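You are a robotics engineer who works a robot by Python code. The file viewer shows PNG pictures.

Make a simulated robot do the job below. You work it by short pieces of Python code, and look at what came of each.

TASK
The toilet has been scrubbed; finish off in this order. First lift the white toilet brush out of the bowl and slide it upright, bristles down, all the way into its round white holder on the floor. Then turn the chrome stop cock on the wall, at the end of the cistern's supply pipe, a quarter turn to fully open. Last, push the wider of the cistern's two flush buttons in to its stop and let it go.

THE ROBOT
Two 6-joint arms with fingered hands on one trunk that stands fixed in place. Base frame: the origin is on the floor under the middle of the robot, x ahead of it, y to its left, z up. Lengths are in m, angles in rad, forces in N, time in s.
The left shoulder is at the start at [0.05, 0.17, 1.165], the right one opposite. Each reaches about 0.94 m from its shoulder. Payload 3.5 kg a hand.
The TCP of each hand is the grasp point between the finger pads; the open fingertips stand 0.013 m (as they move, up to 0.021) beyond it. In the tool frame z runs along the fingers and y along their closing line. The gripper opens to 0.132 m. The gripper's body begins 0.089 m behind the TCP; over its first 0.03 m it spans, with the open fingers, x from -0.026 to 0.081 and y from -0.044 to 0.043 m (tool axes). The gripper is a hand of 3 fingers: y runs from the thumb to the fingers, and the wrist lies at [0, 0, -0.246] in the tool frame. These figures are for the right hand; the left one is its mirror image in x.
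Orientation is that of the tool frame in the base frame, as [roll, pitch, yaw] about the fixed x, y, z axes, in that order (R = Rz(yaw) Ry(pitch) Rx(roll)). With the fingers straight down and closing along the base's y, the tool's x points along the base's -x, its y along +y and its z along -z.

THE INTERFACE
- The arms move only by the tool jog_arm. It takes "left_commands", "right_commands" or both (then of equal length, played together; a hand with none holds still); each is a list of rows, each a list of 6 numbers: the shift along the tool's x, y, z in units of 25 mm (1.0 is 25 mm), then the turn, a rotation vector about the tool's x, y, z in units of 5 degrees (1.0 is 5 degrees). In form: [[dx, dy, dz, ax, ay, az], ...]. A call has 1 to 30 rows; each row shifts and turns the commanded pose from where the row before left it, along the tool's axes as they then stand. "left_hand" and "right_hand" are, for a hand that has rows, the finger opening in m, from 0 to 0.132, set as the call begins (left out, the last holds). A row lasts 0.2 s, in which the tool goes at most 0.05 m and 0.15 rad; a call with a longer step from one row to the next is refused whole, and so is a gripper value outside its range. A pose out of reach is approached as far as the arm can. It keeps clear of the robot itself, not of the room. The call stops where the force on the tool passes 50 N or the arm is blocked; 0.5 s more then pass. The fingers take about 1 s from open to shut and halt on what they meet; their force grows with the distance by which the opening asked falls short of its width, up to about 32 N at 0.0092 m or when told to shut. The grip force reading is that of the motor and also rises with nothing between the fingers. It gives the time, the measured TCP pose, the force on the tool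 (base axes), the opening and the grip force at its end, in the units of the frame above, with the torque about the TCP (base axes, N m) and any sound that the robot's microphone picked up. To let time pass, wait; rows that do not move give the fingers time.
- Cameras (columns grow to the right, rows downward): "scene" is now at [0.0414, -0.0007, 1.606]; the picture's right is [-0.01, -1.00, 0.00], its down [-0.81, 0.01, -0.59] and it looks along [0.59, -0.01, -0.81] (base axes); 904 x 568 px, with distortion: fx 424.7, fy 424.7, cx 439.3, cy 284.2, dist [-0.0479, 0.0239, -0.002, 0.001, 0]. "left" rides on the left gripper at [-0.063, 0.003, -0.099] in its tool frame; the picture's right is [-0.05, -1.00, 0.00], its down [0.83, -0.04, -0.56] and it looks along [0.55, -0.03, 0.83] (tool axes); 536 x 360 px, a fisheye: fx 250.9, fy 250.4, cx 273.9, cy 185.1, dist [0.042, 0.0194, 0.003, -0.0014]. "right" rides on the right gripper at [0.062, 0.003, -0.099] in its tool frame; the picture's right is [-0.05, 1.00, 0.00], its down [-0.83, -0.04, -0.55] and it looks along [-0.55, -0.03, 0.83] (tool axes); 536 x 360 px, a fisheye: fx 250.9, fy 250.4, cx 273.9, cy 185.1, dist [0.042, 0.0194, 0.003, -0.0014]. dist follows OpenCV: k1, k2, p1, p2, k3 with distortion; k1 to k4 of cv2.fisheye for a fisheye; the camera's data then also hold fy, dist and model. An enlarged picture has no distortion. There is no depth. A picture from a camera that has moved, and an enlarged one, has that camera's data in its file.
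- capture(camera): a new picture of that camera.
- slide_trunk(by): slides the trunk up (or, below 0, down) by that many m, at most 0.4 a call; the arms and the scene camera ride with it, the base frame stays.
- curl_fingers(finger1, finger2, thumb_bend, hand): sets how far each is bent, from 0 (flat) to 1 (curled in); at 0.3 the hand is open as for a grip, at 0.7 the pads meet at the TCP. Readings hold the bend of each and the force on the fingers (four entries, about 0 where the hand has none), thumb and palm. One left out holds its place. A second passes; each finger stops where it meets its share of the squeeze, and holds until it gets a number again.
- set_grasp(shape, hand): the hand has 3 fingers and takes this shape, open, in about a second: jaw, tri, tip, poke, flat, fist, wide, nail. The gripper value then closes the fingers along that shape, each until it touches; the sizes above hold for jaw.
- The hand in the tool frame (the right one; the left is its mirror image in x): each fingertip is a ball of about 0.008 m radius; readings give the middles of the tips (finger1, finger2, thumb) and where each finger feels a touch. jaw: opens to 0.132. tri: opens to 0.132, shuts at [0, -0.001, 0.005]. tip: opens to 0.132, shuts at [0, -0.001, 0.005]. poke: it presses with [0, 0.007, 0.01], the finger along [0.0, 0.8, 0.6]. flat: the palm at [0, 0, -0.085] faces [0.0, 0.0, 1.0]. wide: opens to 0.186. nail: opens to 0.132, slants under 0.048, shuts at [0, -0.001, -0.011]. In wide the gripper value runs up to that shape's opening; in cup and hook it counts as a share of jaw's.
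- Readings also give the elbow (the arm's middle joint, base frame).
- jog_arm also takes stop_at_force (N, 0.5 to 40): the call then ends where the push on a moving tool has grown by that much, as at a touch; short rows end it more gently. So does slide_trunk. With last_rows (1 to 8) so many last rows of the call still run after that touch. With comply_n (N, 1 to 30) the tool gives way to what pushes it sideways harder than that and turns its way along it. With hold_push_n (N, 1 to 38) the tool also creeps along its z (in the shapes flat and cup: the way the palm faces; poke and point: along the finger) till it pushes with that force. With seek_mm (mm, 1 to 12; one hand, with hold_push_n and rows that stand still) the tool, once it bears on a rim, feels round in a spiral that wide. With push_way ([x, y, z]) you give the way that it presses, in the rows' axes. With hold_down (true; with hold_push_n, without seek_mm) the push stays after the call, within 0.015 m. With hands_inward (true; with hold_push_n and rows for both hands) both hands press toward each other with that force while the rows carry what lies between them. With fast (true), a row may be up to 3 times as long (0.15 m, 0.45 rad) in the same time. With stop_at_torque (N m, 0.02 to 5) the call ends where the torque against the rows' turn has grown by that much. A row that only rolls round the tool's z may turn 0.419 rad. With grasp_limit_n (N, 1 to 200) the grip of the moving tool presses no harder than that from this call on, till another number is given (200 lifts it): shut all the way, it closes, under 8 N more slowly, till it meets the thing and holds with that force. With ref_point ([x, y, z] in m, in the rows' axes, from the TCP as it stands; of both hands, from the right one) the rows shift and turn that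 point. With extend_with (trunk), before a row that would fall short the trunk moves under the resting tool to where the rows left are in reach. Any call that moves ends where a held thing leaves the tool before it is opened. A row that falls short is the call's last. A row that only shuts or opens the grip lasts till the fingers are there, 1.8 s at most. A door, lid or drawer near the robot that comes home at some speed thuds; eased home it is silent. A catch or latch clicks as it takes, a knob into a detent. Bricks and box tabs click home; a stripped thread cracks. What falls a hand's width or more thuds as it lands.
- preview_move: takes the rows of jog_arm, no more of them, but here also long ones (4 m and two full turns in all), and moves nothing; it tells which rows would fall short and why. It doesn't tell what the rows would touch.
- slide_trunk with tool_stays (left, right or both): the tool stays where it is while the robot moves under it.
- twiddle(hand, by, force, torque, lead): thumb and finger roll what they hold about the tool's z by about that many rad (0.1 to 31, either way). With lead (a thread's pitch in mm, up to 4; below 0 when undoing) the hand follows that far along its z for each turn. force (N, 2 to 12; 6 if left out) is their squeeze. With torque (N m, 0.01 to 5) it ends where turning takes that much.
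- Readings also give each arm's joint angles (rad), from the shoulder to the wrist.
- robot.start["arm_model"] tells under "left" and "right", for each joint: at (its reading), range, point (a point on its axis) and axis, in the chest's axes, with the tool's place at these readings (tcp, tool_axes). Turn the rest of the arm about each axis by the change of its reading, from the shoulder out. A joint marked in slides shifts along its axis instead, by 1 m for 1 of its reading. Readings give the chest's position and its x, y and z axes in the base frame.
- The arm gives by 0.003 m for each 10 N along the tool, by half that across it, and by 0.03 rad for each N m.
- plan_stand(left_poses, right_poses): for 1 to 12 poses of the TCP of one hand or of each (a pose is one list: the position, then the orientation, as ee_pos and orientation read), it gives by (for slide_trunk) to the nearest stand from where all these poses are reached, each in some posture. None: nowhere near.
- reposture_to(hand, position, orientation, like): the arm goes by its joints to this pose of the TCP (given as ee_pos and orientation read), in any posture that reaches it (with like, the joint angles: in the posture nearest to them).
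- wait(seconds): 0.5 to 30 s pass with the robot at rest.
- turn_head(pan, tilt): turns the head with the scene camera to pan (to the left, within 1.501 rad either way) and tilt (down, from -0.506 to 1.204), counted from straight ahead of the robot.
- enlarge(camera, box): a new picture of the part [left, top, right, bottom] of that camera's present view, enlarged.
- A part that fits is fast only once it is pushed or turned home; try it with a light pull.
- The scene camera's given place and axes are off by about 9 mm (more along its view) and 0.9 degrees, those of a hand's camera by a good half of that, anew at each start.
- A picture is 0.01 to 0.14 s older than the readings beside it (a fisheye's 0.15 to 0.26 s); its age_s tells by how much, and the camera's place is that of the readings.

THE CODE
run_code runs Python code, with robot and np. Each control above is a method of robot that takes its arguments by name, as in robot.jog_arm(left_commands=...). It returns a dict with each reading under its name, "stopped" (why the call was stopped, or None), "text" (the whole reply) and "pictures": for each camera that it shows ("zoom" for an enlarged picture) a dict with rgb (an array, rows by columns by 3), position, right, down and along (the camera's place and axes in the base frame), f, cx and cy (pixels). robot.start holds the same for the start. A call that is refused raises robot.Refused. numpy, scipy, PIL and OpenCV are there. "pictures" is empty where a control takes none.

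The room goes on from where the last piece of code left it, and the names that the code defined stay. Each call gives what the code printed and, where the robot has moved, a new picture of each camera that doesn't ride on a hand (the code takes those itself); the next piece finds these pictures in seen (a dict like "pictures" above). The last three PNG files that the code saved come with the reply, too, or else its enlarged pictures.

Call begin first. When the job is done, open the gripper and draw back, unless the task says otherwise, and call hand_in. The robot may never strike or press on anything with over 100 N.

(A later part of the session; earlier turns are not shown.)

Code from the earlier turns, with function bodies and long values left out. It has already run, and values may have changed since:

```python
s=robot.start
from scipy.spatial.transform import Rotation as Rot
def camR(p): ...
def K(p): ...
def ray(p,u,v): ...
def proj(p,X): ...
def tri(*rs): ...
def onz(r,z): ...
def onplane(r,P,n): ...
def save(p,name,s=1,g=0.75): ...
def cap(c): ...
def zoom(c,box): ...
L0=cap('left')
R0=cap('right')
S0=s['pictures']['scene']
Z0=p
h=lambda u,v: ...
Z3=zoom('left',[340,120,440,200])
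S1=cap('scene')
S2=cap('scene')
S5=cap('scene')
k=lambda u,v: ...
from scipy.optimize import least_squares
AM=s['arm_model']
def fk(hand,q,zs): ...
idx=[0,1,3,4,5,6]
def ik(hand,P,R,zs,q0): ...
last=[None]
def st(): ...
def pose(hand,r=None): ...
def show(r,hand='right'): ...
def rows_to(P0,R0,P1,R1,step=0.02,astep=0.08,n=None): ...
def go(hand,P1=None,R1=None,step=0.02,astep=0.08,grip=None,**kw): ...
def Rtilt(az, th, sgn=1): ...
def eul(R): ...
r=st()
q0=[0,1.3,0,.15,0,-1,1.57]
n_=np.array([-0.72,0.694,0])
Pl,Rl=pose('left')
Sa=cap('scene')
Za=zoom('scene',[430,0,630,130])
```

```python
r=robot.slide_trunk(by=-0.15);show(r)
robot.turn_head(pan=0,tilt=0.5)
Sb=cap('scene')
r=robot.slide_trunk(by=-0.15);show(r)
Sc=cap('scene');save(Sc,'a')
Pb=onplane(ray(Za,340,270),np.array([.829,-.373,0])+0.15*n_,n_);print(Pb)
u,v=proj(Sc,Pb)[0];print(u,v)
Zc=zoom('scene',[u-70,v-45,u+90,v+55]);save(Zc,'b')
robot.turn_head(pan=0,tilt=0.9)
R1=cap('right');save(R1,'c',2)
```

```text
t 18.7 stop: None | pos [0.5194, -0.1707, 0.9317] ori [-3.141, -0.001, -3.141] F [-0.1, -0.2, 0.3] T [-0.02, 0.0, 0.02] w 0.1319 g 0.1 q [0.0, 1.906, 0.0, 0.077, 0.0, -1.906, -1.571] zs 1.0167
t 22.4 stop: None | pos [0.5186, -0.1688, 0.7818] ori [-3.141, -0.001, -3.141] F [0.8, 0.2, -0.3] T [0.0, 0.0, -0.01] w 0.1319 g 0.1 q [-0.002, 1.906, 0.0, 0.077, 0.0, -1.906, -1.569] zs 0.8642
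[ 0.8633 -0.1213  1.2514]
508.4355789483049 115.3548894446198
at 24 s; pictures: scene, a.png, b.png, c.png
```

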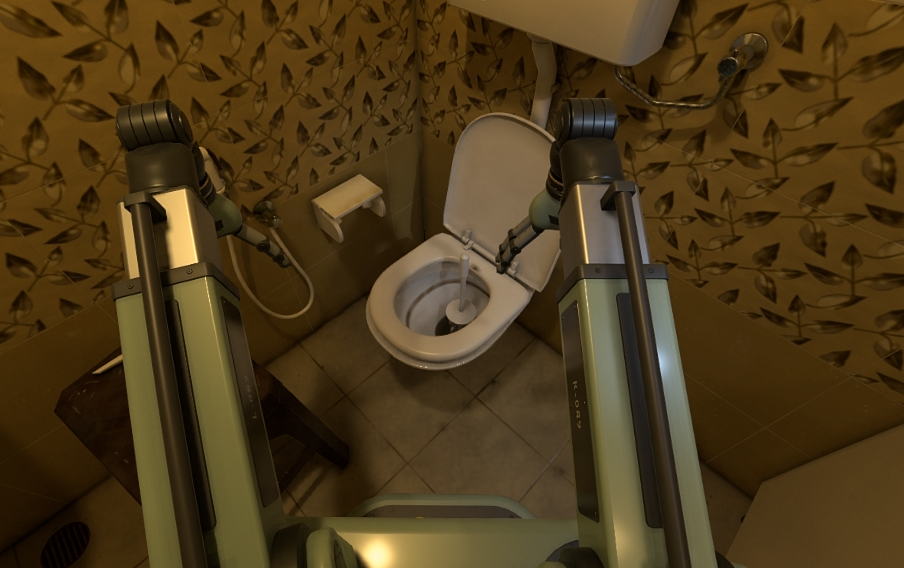

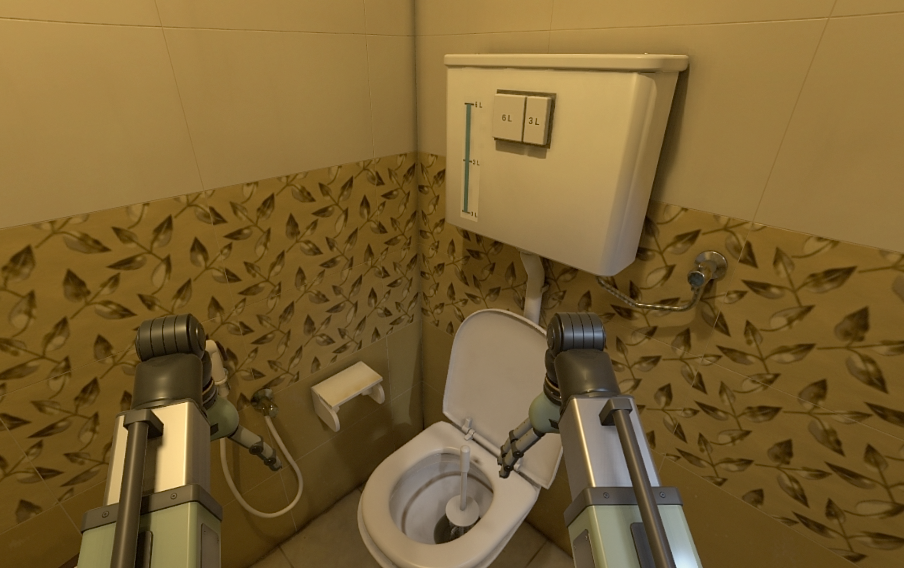

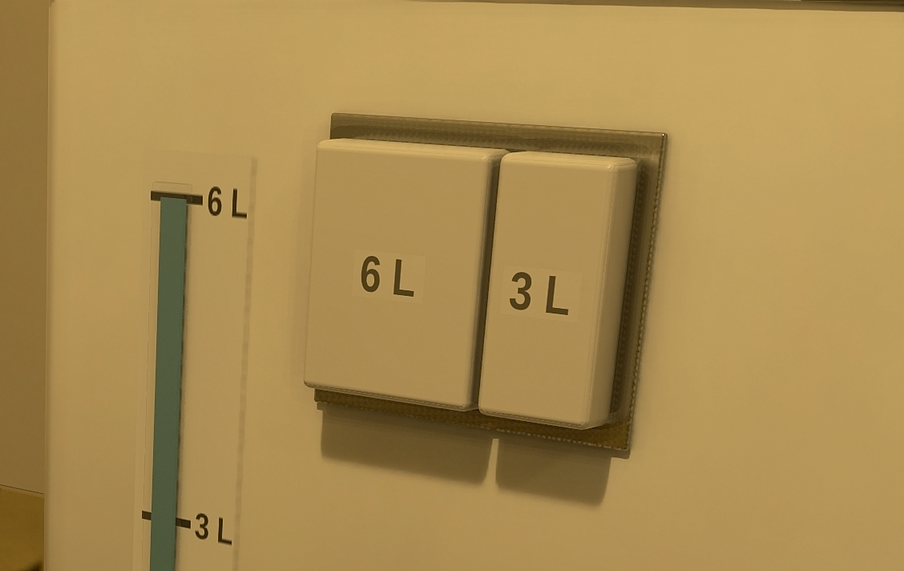

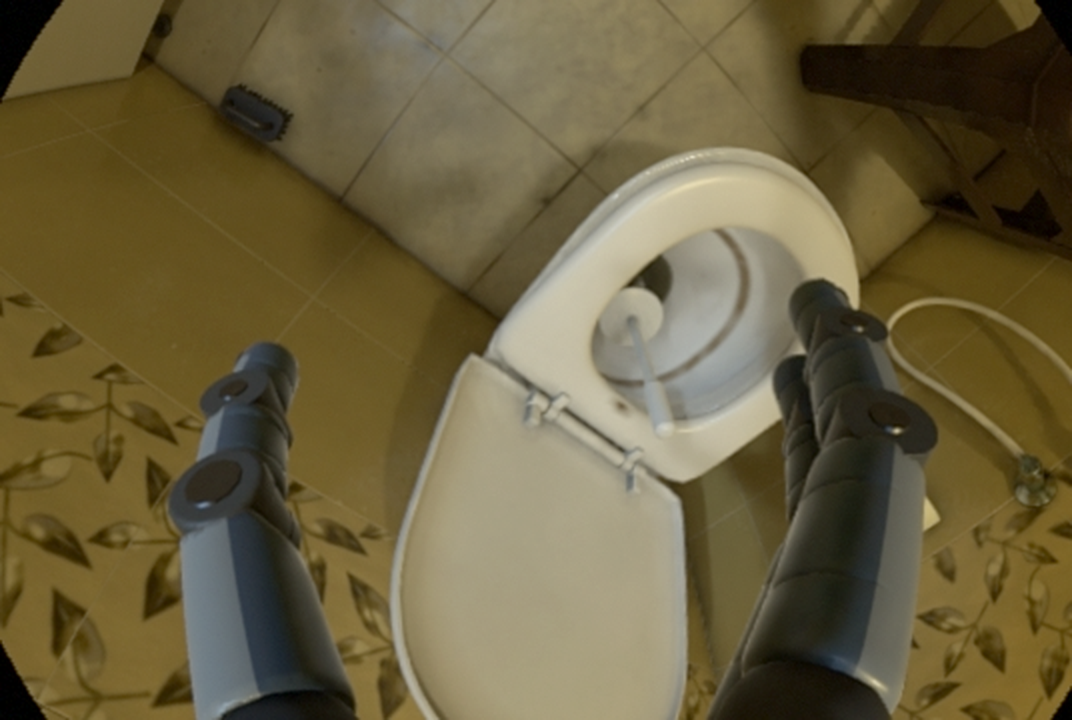

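```python
print('6L',tri(ray(Za,336,271),ray(Zc,387,276)))
for a,b in [((303,123),(332,113)),((537,207),(667,133)),((497,427),(630,450)),((277,332),(305,385)),((392,378),(468,408))]:
    print(tri(ray(Za,*a),ray(Zc,*b)))
print('top',tri(ray(L0,*h(731,55)),ray(R0,*h(628,196)),ray(Z0,446,313),ray(R1,*h(665,429))))
print('cist bottom',tri(ray(Sc,610,276),ray(seen['scene'],630,66)))
print('lid top',tri(ray(Sc,485,310),ray(S0,478,192)))
Pt=np.array([0.64,-0.10,0.72]);Rt=Rtilt(-15,45)
qt,m=ik('right',Pt,Rt,.864,[0,1.3,0,.15,2.5,1,-1]);print(qt,m)
qa=np.array(last[0]['right_joint angles'])
for a in np.linspace(0,1,9):
    P,R=fk('right',qa+(qt-qa)*a,.864);print(P,round(P@n_,3))
```

```text
6L (array([ 0.8759, -0.1211,  1.2455]), [0.0004, 0.0004])
(array([ 0.9156, -0.105 ,  1.2906]), [0.0003, 0.0003])
(array([ 0.8296, -0.1935,  1.291 ]), [0.0001, 0.0001])
(array([ 0.8245, -0.1931,  1.2011]), [0.0004, 0.0004])
(array([ 0.8984, -0.0997,  1.2082]), [0.0007, 0.0007])
(array([ 0.8542, -0.1479,  1.2084]), [0.0013, 0.0013])
top (array([ 0.7919, -0.0655,  0.49  ]), [0.0025, 0.002, 0.0068, 0.0043])
cist bottom (array([ 0.6843, -0.2823,  1.0235]), [0.0, 0.0])
lid top (array([ 0.9741, -0.1174,  0.7753]), [0.003, 0.003])
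[-0.2666  1.6378  0.      0.0176  2.6962  0.9743 -0.9171] 0.07
[ 0.52   -0.1691  0.7821] -0.492
[ 0.5898 -0.0696  0.7903] -0.473
[0.6409 0.0131 0.8452] -0.452
[0.6782 0.048  0.9206] -0.455
[0.7084 0.0278 0.9783] -0.491
[ 0.731  -0.0288  0.9854] -0.546
[ 0.7361 -0.0875  0.9305] -0.591
[ 0.7092 -0.1162  0.8296] -0.591
[ 0.64 -0.1   0.72] -0.53
at 24 s; pictures: none, as the robot has not moved
```

```python
r=robot.reposture_to(hand='right',position=[float(x) for x in Pt],orientation=eul(Rt),like=[float(x) for x in qt]);show(r)
R2=cap('right');save(R2,'a',2)
```

```text
t 28.4 stop: None | pos [0.6408, -0.1002, 0.7206] ori [-3.139, -0.787, -0.265] F [-0.2, 0.1, 0.4] T [-0.02, 0.02, 0.0] w 0.132 g 0.0 q [-0.267, 1.637, 0.0, 0.017, 2.697, 0.972, -0.915] zs 0.8642
at 28 s; pictures: scene, a.png
```

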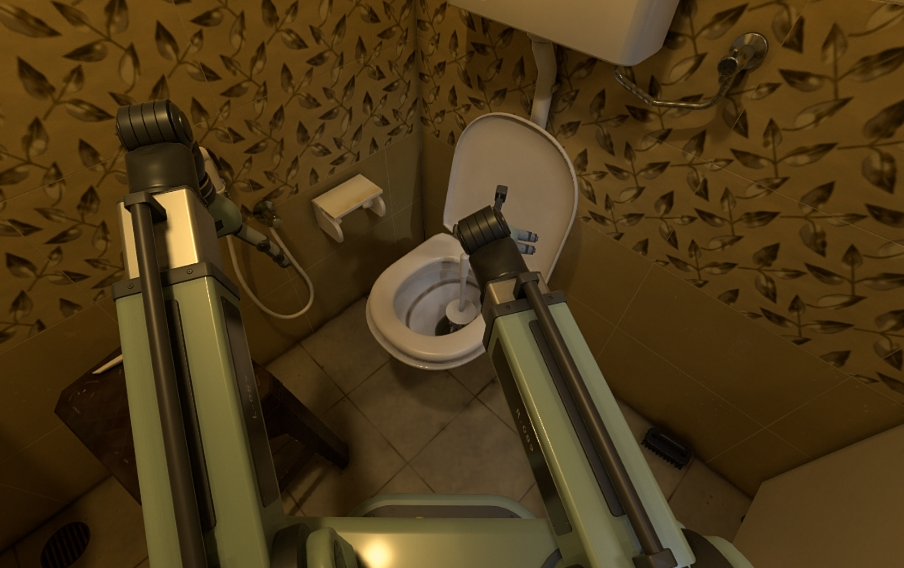

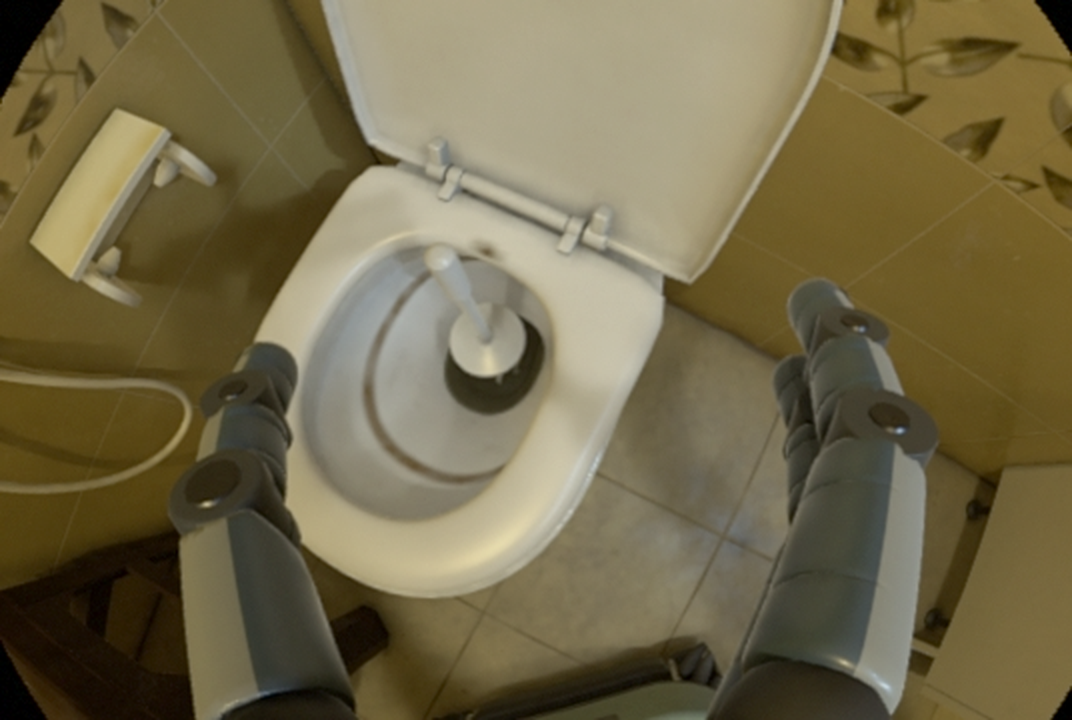

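```python
print('top',tri(ray(R0,*h(628,196)),ray(R1,*h(665,429)),ray(R2,*h(441,258))))
print('disc',tri(ray(R0,*h(608,163)),ray(R1,*h(631,317)),ray(R2,*h(487,340))))
def chk(way,zs,q=None,n=4,th=45):
    q=np.array(last[0]['right_joint angles']) if q is None else q
    for a,b in zip(way[:-1],way[1:]):
        a=np.array(a);b=np.array(b)
        for f in np.linspace(0,1,n+1)[1:]:
            w=a+(b-a)*f;R=Rtilt(w[3],th);q,m=ik('right',w[:3],R,zs,q);W=w[:3]-0.246*R[:,2]
            print(w,q[idx],m,'W',W.round(2))
way=[(.793,-.067,.46,-20),(.793,-.067,.83,-20),(.60,-.33,.83,-70),(.42,-.43,.66,-125),(.184,-.441,.54,-175),(.184,-.441,.35,-175)]
chk(way,0.9)
```

```text
top (array([ 0.7936, -0.0605,  0.4914]), [0.0058, 0.0027, 0.0082])
disc (array([ 0.7937, -0.0602,  0.2425]), [0.0072, 0.0042, 0.011])
[  0.793   -0.067    0.5525 -20.    ] [-0.2738  1.2887  0.2058  2.4706  0.7253 -0.5647] 0.294 W [ 0.63 -0.01  0.73]
[  0.793  -0.067   0.645 -20.   ] [-0.2738  1.4356  0.1866  2.5572  0.8444 -0.6868] 0.305 W [ 0.63 -0.01  0.82]
[  0.793   -0.067    0.7375 -20.    ] [-0.2738  1.5886  0.1812  2.6199  0.9747 -0.7886] 0.242 W [ 0.63 -0.01  0.91]
[  0.793  -0.067   0.83  -20.   ] [-0.2737  1.7408  0.19    2.6627  1.1083 -0.8731] 0.2 W [ 0.63 -0.01  1.  ]
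[  0.7448  -0.1328   0.83   -32.5   ] [-0.2346  1.7522  0.1521  2.5668  1.207  -0.7131] 0.296 W [ 0.6  -0.04  1.  ]
[  0.6965  -0.1985   0.83   -45.    ] [-0.179   1.7627  0.1212  2.4959  1.3073 -0.5818] 0.366 W [ 0.57 -0.08  1.  ]
[  0.6482  -0.2642   0.83   -57.5   ] [-0.104   1.7718  0.0972  2.4449  1.4018 -0.4751] 0.389 W [ 0.55 -0.12  1.  ]
[  0.6   -0.33   0.83 -70.  ] [-0.0074  1.7785  0.0806  2.4092  1.4849 -0.389 ] 0.323 W [ 0.54 -0.17  1.  ]
[  0.555   -0.355    0.7875 -83.75  ] [ 0.0245  1.6953  0.0694  2.3651  1.5654 -0.1825] 0.277 W [ 0.54 -0.18  0.96]
[  0.51   -0.38    0.745 -97.5  ] [0.0773 1.6086 0.0639 2.3555 1.6356 0.011 ] 0.256 W [ 0.53 -0.21  0.92]
[   0.465    -0.405     0.7025 -111.25  ] [0.1511 1.5207 0.0636 2.3731 1.6899 0.1917] 0.254 W [ 0.53 -0.24  0.88]
[   0.42   -0.43    0.66 -125.  ] [0.2451 1.4338 0.0683 2.4096 1.7256 0.3589] 0.273 W [ 0.52 -0.29  0.83]
[   0.361    -0.4327    0.63   -137.5   ] [0.3194 1.3646 0.0521 2.4611 1.7651 0.5139] 0.208 W [ 0.49 -0.32  0.8 ]
[   0.302    -0.4355    0.6    -150.    ] [0.4176 1.2905 0.0378 2.518  1.777  0.6542] 0.151 W [ 0.45 -0.35  0.77]
[   0.243    -0.4383    0.57   -162.5   ] [0.5421 1.2126 0.0267 2.571  1.7626 0.7739] 0.107 W [ 0.41 -0.39  0.74]
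[   0.184   -0.441    0.54  -175.   ] [0.695  1.1338 0.0209 2.6126 1.7269 0.8679] 0.083 W [ 0.36 -0.43  0.71]
[   0.184    -0.441     0.4925 -175.    ] [0.695  1.0407 0.043  2.618  1.6463 0.915 ] 0.172 W [ 0.36 -0.43  0.67]
[   0.184   -0.441    0.445 -175.   ] [0.695  0.9567 0.0687 2.6196 1.5736 0.9569] 0.243 W [ 0.36 -0.43  0.62]
[   0.184    -0.441     0.3975 -175.    ] [0.6951 0.8817 0.0975 2.6185 1.5085 0.9943] 0.218 W [ 0.36 -0.43  0.57]
[   0.184   -0.441    0.35  -175.   ] [0.6951 0.8148 0.1289 2.6154 1.4506 1.0279] 0.152 W [ 0.36 -0.43  0.52]
at 28 s; pictures: none, as the robot has not moved
```

```python
r=robot.slide_trunk(by=0.036);show(r)
views=[]
def snap(name=None,hand='right'):
    r=robot.wait(seconds=0.5);last[0]=r
    p=cap(hand);p['tcp']=pose(hand,r);p['hand']=hand;views.append(p)
    if name: save(p,name,2)
    return p
snap()
for w in [(.62,-.22,.74,-50),(.55,-.33,.72,-80),(.42,-.43,.66,-125)]:
    r=go('right',w[:3],Rtilt(w[3],45),step=0.025,stop_at_force=None) if False else go('right',w[:3],Rtilt(w[3],45),step=0.025)
    if r['stopped']:break
    snap('a')
robot.turn_head(pan=-0.7,tilt=1.1)
```

```text
t 29.5 stop: None | pos [0.6397, -0.0999, 0.7558] ori [-3.141, -0.787, -0.264] F [0.6, -0.5, -0.5] T [0.0, 0.01, 0.01] w 0.132 g 0.0 q [-0.267, 1.635, 0.0, 0.017, 2.695, 0.97, -0.915] zs 0.9026
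t 32.2 stop: None | pos [0.619, -0.2211, 0.74] ori [-3.14, -0.785, -0.871] F [0.8, -0.2, 0.0] T [0.01, -0.02, 0.04] w 0.132 g 0.0 q [-0.176, 1.597, 0.0, 0.044, 2.436, 1.227, -0.405] zs 0.9026
    ["right joints allow a turn about the tool's z of: [3.316, -2.443]"]
t 34.6 stop: None | pos [0.5507, -0.3273, 0.7209] ori [3.14, -0.786, -1.396] F [-0.7, 0.3, -0.9] T [0.01, 0.01, 0.01] w 0.132 g 0.1 q [-0.03, 1.557, 0.0, 0.051, 2.361, 1.459, -0.093] zs 0.9027
    ["right joints allow a turn about the tool's z of: [2.967, -2.793]"]
t 37.5 stop: None | pos [0.4202, -0.4325, 0.6608] ori [-3.14, -0.782, -2.183] F [-0.7, 0.3, -0.2] T [0.02, -0.03, -0.02] w 0.132 g 0.1 q [0.25, 1.438, 0.0, 0.07, 2.412, 1.724, 0.354] zs 0.9027
    ["right joints allow a turn about the tool's z of: [2.618, -3.316]"]
at 39 s; pictures: scene, a.png
```

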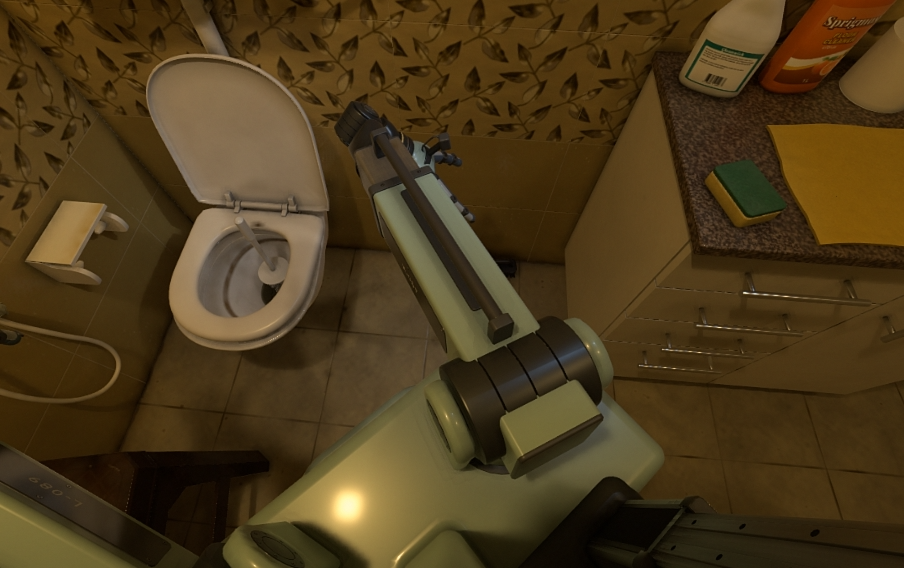

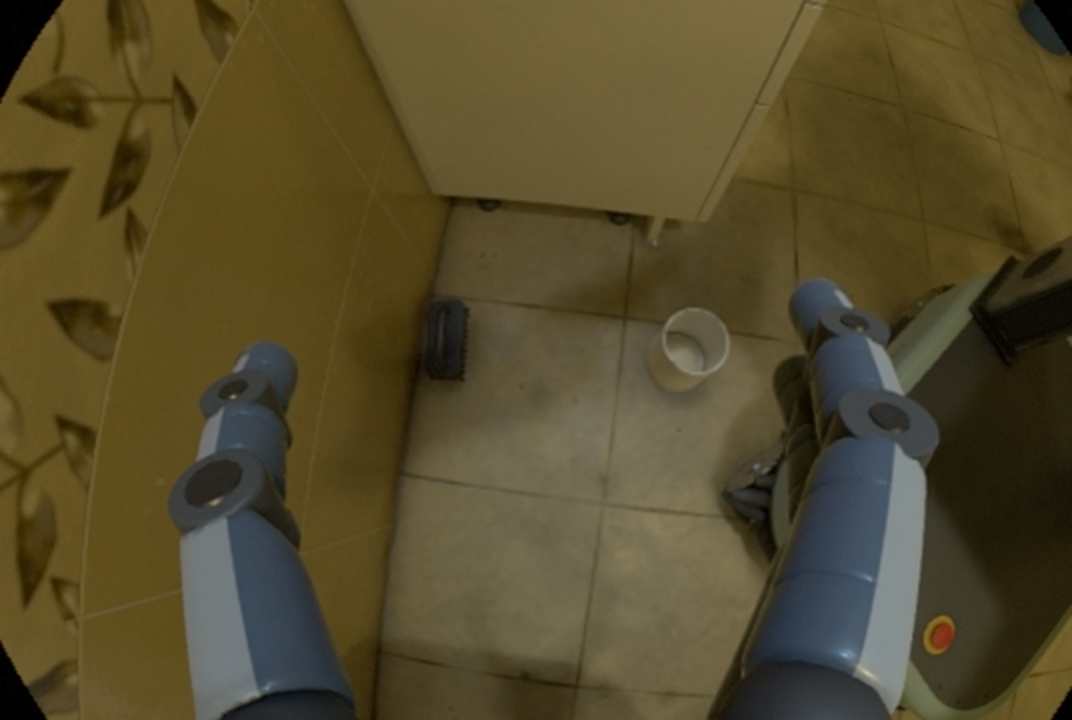

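```python
p=views[-1]
print('holder rim',tri(ray(p,*h(695,342)),ray(Z3,225,305)))
print('cab front bottom',tri(ray(p,*h(708,221)),ray(Z3,281,406)))
print('cab top corner',tri(ray(S1,*k(691,289)),ray(seen['scene'],693,252)))
for w,nm in [((.30,-.435,.60,-150),'a'),((.20,-.441,.54,-175),'b')]:
    r=go('right',w[:3],Rtilt(w[3],45),step=0.02)
    if r['stopped']:break
    snap(nm)
```

```text
holder rim (array([ 0.195 , -0.4336,  0.1432]), [0.0035, 0.0035])
cab front bottom (array([ 0.0432, -0.563 ,  0.1161]), [0.0023, 0.0023])
cab top corner (array([ 0.0186, -0.5451,  0.7944]), [0.0003, 0.0003])
t 41.3 stop: None | pos [0.3, -0.4334, 0.601] ori [3.139, -0.791, -2.619] F [0.2, 0.1, -0.3] T [0.0, -0.01, 0.01] w 0.132 g 0.0 q [0.415, 1.288, 0.0, 0.038, 2.519, 1.784, 0.66] zs 0.9027
    ["right joints allow a turn about the tool's z of: [2.269, -3.665]"]
t 43.5 stop: None | pos [0.2014, -0.4425, 0.5365] ori [-3.137, -0.78, -3.056] F [-1.1, 0.5, -0.2] T [0.0, 0.04, 0.02] w 0.132 g 0.1 q [0.67, 1.14, 0.0, 0.035, 2.627, 1.737, 0.885] zs 0.9027
    ["right joints allow a turn about the tool's z of: [2.094, -3.84]"]
at 44 s; pictures: scene, a.png, b.png
```

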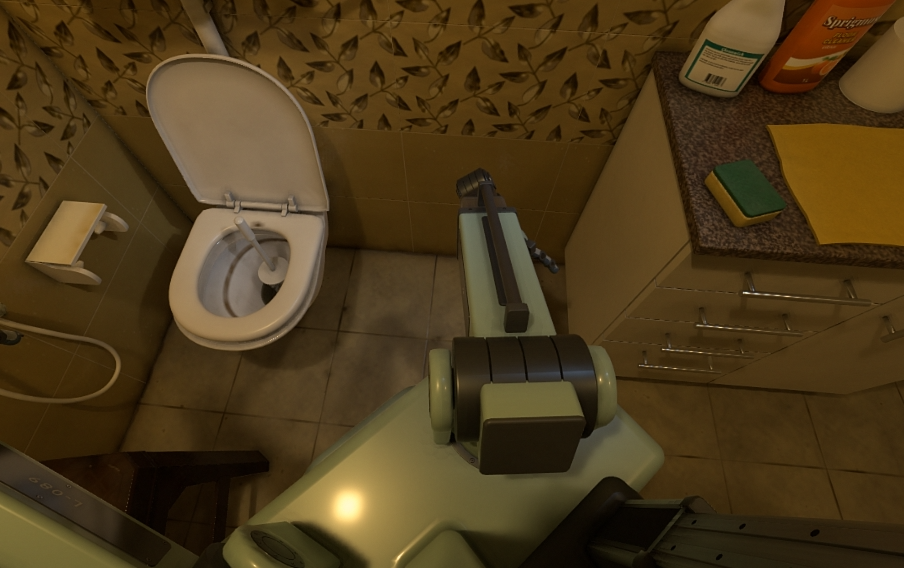

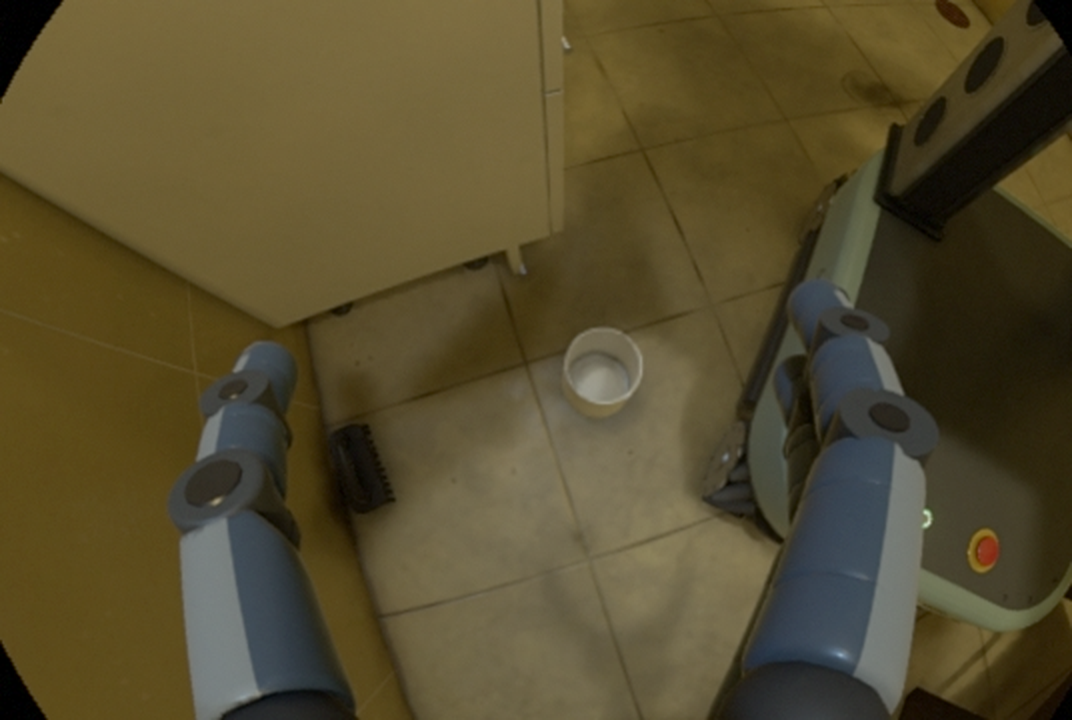

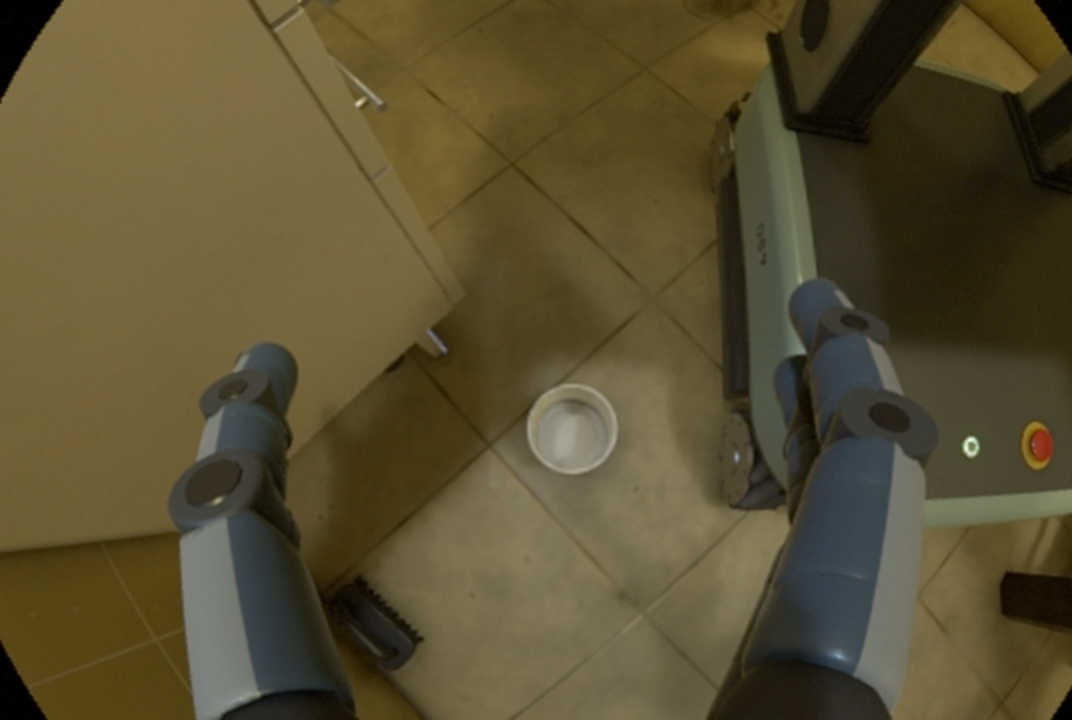

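```python
for w,nm in [((.195,-.435,.44,-175),'a'),((.195,-.435,.345,-175),'b'),((.26,-.42,.40,-165),'c')]:
    r=go('right',w[:3],Rtilt(w[3],45),step=0.015)
    if r['stopped']:break
    snap(nm)
print(len(views))
```

```text
t 45.9 stop: None | pos [0.1942, -0.4333, 0.4421] ori [-3.137, -0.781, -3.055] F [0.8, 0.7, -0.2] T [0.02, 0.01, -0.02] w 0.132 g 0.1 q [0.663, 0.953, 0.0, 0.073, 2.635, 1.576, 0.983] zs 0.9027
    ["right joints allow a turn about the tool's z of: [1.92, -3.84]"]
t 48.3 stop: None | pos [0.196, -0.4336, 0.3469] ori [3.138, -0.791, -3.057] F [-0.9, 0.3, -0.6] T [-0.02, -0.02, -0.03] w 0.132 g 0.0 q [0.663, 0.815, 0.0, 0.138, 2.637, 1.471, 1.051] zs 0.9027
    ["right joints allow a turn about the tool's z of: [1.92, -4.014]"]
t 50.4 stop: None | pos [0.2598, -0.4216, 0.3975] ori [3.14, -0.783, -2.875] F [-0.2, 0.6, -0.6] T [-0.02, -0.01, 0.03] w 0.132 g 0.2 q [0.501, 0.916, 0.0, 0.122, 2.632, 1.543, 0.988] zs 0.9026
    ["right joints allow a turn about the tool's z of: [1.92, -3.84]"]
9
at 51 s; pictures: scene, a.png, b.png, c.png
```

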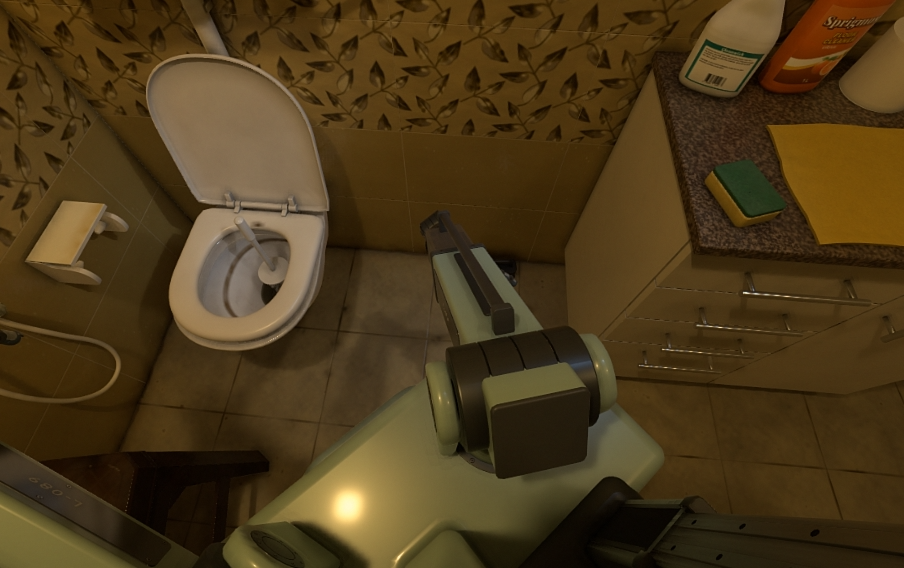

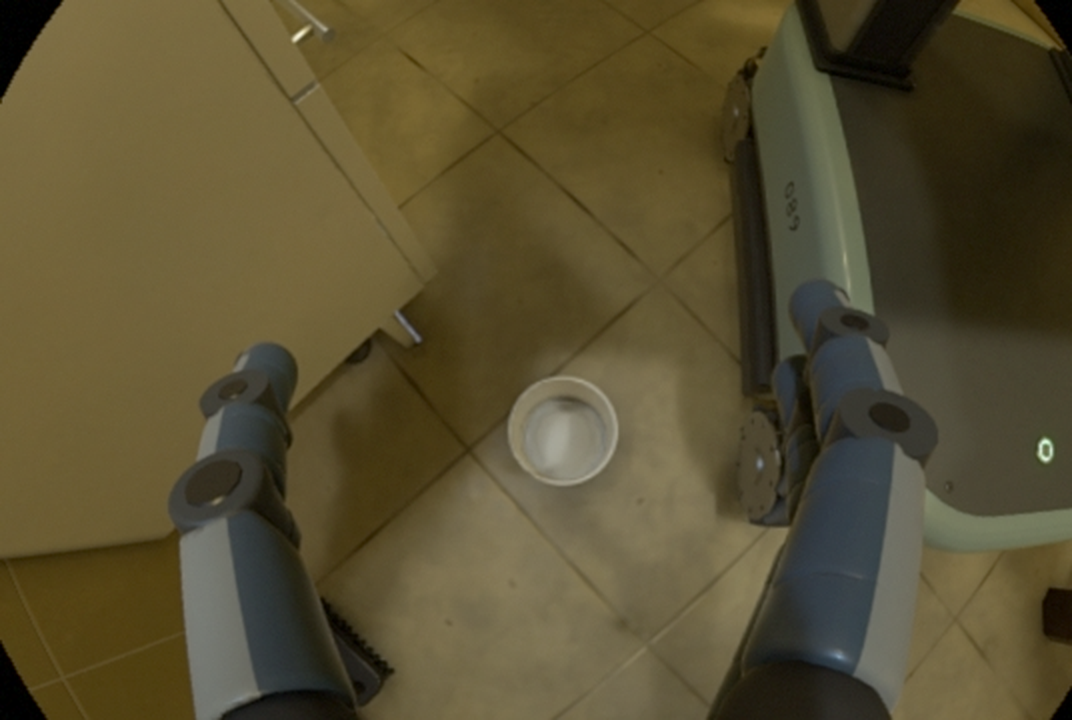

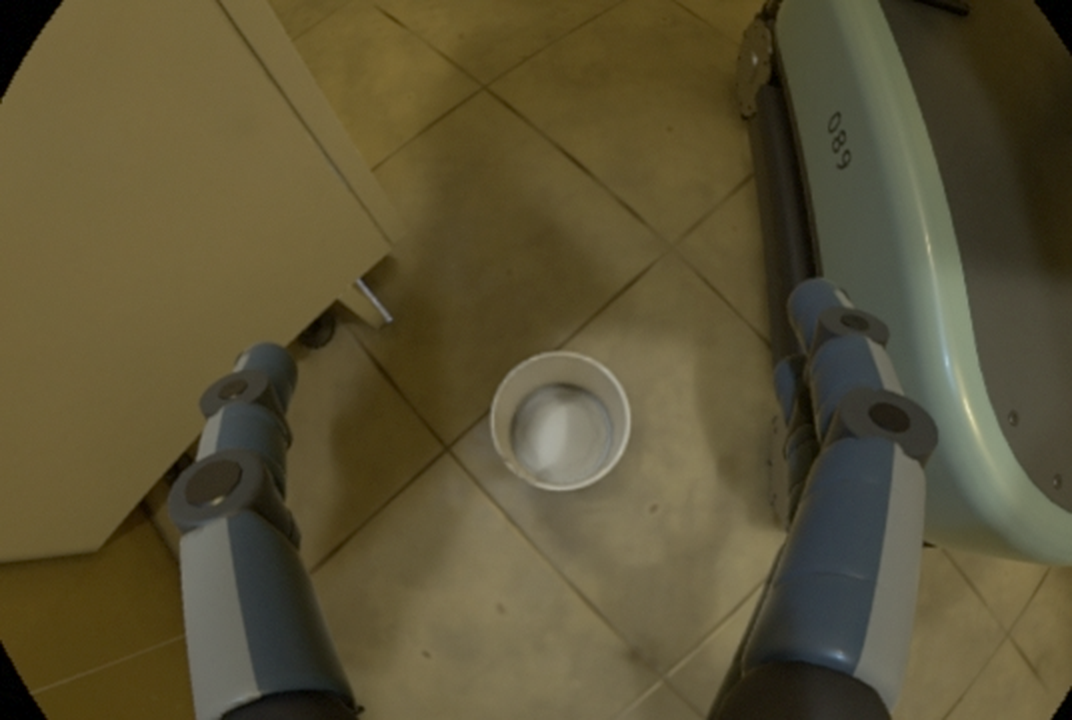

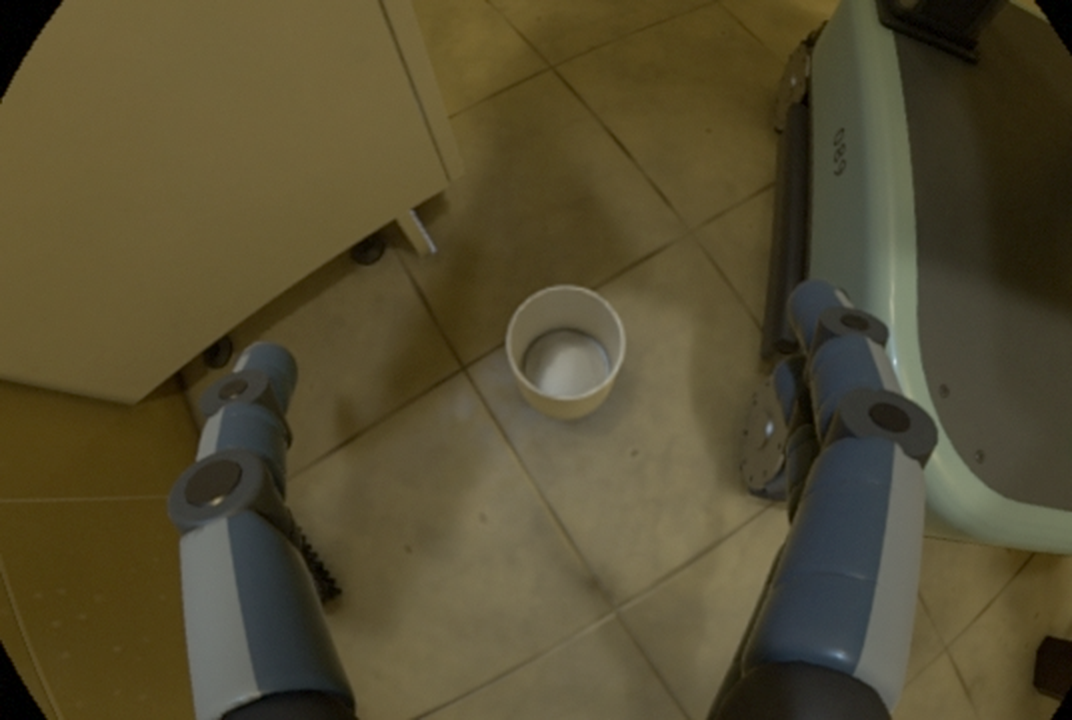

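```python
V=views
obs={'A':[(V[3],626,319),(V[4],526,364),(V[5],489,445),(V[6],468,451),(V[7],447,448),(V[8],464,369)],
'B':[(V[4],712,305),(V[5],652,297),(V[6],659,281),(V[7],671,247),(V[8],691,231)],
'C':[(V[3],604,503),(V[4],590,560),(V[5],643,614),(V[6],648,646),(V[7],664,679),(V[8],617,610),(R1,446,54)],
'D':[(V[3],794,190),(V[4],641,149),(V[5],512,164),(V[6],498,131),(V[7],484,87),(V[8],553,67)],
'rim':[(V[3],695,342),(V[4],603,367),(V[5],572.5,428.5),(V[6],563.5,430.5),(V[7],561,420.5),(V[8],565.5,342.5)],
'top':[(R0,628,196),(R1,665,429),(R2,441,258)],
'disc':[(R0,608,163),(R1,631,317),(R2,487,340)],
'spot':[(R0,599,206),(R1,622,407),(R2,486,248)]}
floor={'A','B','C','D'}
def corr(p,c):
    q=dict(p);R=camR(p);q['position']=np.array(p['position'])+R@c[3:6];R=R@Rot.from_rotvec(c[:3]).as_matrix()
    q['right'],q['down'],q['along']=R.T;return q
def ba(obs,floor,verbose=True):
    keys=list(obs)
    X0=np.array([tri(*[ray(p,*h(u,v)) for p,u,v in obs[k]])[0] for k in keys])
    def f(x):
        c=x[:6];X=x[6:].reshape(-1,3);res=[c[:3]/0.007,c[3:]/0.004]
        for k,P in zip(keys,X):
            for p,u,v in obs[k]: res.append((proj(corr(p,c),P)[0]-h(u,v))/0.6)
            if k in floor: res.append([P[2]/0.0005])
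        return np.concatenate(res)
    o=least_squares(f,np.r_[np.zeros(6),X0.ravel()],loss='soft_l1',x_scale=0.01)
    c=o.x[:6];X=dict(zip(keys,o.x[6:].reshape(-1,3)))
    sd=np.sqrt(np.diag(np.linalg.inv(o.jac.T@o.jac)))
    if verbose:
        print('c',c,'sd',sd[:6])
        for k in keys: print(k,X[k],[np.round(proj(corr(p,c),X[k])[0]-h(u,v),1).tolist() for p,u,v in obs[k]])
    return c,X
cR,X=ba(obs,floor)
p=corr(V[7],cR);z=X['rim'][2]
print('outer dia',np.linalg.norm(onz(ray(p,*h(490,420)),z)-onz(ray(p,*h(632,420)),z)),'inner',np.linalg.norm(onz(ray(p,*h(494,420)),z)-onz(ray(p,*h(628,420)),z)))
p=corr(R2,cR);z=X['disc'][2]
print('disc dia',np.linalg.norm(onz(ray(p,*h(449,340)),z)-onz(ray(p,*h(526,340)),z)))
z=X['top'][2];print('top dia',np.linalg.norm(onz(ray(p,*h(425,260)),z)-onz(ray(p,*h(457,256)),z)))
```

```text
c [-0.0053  0.0069  0.0029  0.0022 -0.0038 -0.0007] sd [0.0027 0.0024 0.0023 0.0015 0.0016 0.0017]
A [ 0.2045 -0.5349 -0.    ] [[-0.0, -0.6], [0.1, -0.1], [0.3, 0.8], [-0.2, -0.5], [0.6, 0.4], [-0.3, -0.2]]
B [-0.0065 -0.324  -0.    ] [[-0.2, 0.1], [0.5, 1.1], [-0.6, -0.9], [0.6, -0.4], [-0.4, 0.2]]
C [ 0.4161 -0.3239  0.    ] [[0.3, 0.6], [-0.1, 0.3], [0.1, -0.2], [-0.7, -0.9], [0.5, -0.4], [-0.4, 0.7], [-0.4, 0.2]]
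D [-0.2175 -0.5345 -0.    ] [[-0.3, 0.2], [0.5, 0.6], [0.0, 0.2], [-0.4, -0.2], [0.4, -0.6], [-0.8, 0.0]]
rim [ 0.1852 -0.4296  0.1251] [[0.5, 0.0], [0.2, -0.1], [-0.3, 0.5], [-1.0, -0.2], [0.4, -0.2], [-0.1, 0.5]]
top [ 0.7922 -0.0581  0.494 ] [[0.4, -0.3], [-0.2, -0.1], [-0.1, -0.3]]
disc [ 0.7923 -0.0571  0.2479] [[0.4, -0.1], [0.2, -0.1], [0.4, -0.3]]
spot [ 0.8317 -0.0907  0.4055] [[0.2, 0.2], [-0.3, 0.3], [-0.0, 0.4]]
outer dia 0.0959343629203757 inner 0.09047256013710037
disc dia 0.09542317145823258
top dia 0.02490862220357177
at 51 s; pictures: none, as the robot has not moved
```

```python
HOLD=X['rim'].copy()
for w in [(.30,-.435,.58,-150),(.42,-.43,.66,-125),(.55,-.30,.68,-75),(.68,-.06,.60,-10)]:
    r=go('right',w[:3],Rtilt(w[3],45),step=0.025)
    if r['stopped']:break
robot.turn_head(pan=0,tilt=0.9)
snap('a')
r=robot.jog_arm(right_commands=[[0]*6]*5,right_hand=0.024);show(r);print(r['right_fingertips'],r['right_bend'])
p=cap('right');save(p,'b',2)
p=cap('left');save(p,'c',2)
```

```text
t 53.0 stop: None | pos [0.3008, -0.4354, 0.5842] ori [-3.132, -0.786, -2.631] F [-0.4, 0.5, -0.2] T [-0.02, 0.04, 0.02] w 0.132 g 0.0 q [0.419, 1.251, 0.0, 0.042, 2.524, 1.745, 0.686] zs 0.9026
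    ["right joints allow a turn about the tool's z of: [2.269, -3.665]"]
t 54.6 stop: None | pos [0.4198, -0.429, 0.6561] ori [3.132, -0.783, -2.172] F [-0.2, 0.0, 0.3] T [0.01, -0.03, 0.0] w 0.132 g 0.1 q [0.244, 1.424, 0.0, 0.068, 2.416, 1.721, 0.36] zs 0.9026
    ["right joints allow a turn about the tool's z of: [2.618, -3.316]"]
t 57.2 stop: None | pos [0.5493, -0.3002, 0.679] ori [-3.138, -0.787, -1.317] F [0.1, -0.3, 0.4] T [-0.04, 0.0, -0.01] w 0.132 g 0.0 q [-0.082, 1.464, 0.0, 0.038, 2.349, 1.37, -0.047] zs 0.9026
    ["right joints allow a turn about the tool's z of: [2.967, -2.967]"]
t 60.7 stop: None | pos [0.6766, -0.0591, 0.6009] ori [3.141, -0.79, -0.176] F [0.3, 0.1, 0.3] T [0.0, 0.02, -0.01] w 0.132 g 0.1 q [-0.302, 1.311, 0.0, 0.073, 2.578, 0.66, -0.757] zs 0.9026
    ["right joints allow a turn about the tool's z of: [3.665, -2.094]"]
t 65.8 stop: None | pos [0.6765, -0.059, 0.6012] ori [3.139, -0.79, -0.166] F [0.2, 0.2, 0.4] T [-0.01, -0.03, -0.01] w 0.0243 g 0.0 q [-0.3, 1.311, 0.0, 0.072, 2.587, 0.653, -0.773] zs 0.9026
    ["right joints allow a turn about the tool's z of: [3.665, -2.094]"]
[[0.0119, 0.0202, 0.0048], [-0.0117, 0.0199, 0.0055], [0.0, -0.0212, 0.0036]] [0.63, 0.63, 0.63]
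at 66 s; pictures: scene, a.png, b.png, c.png
```

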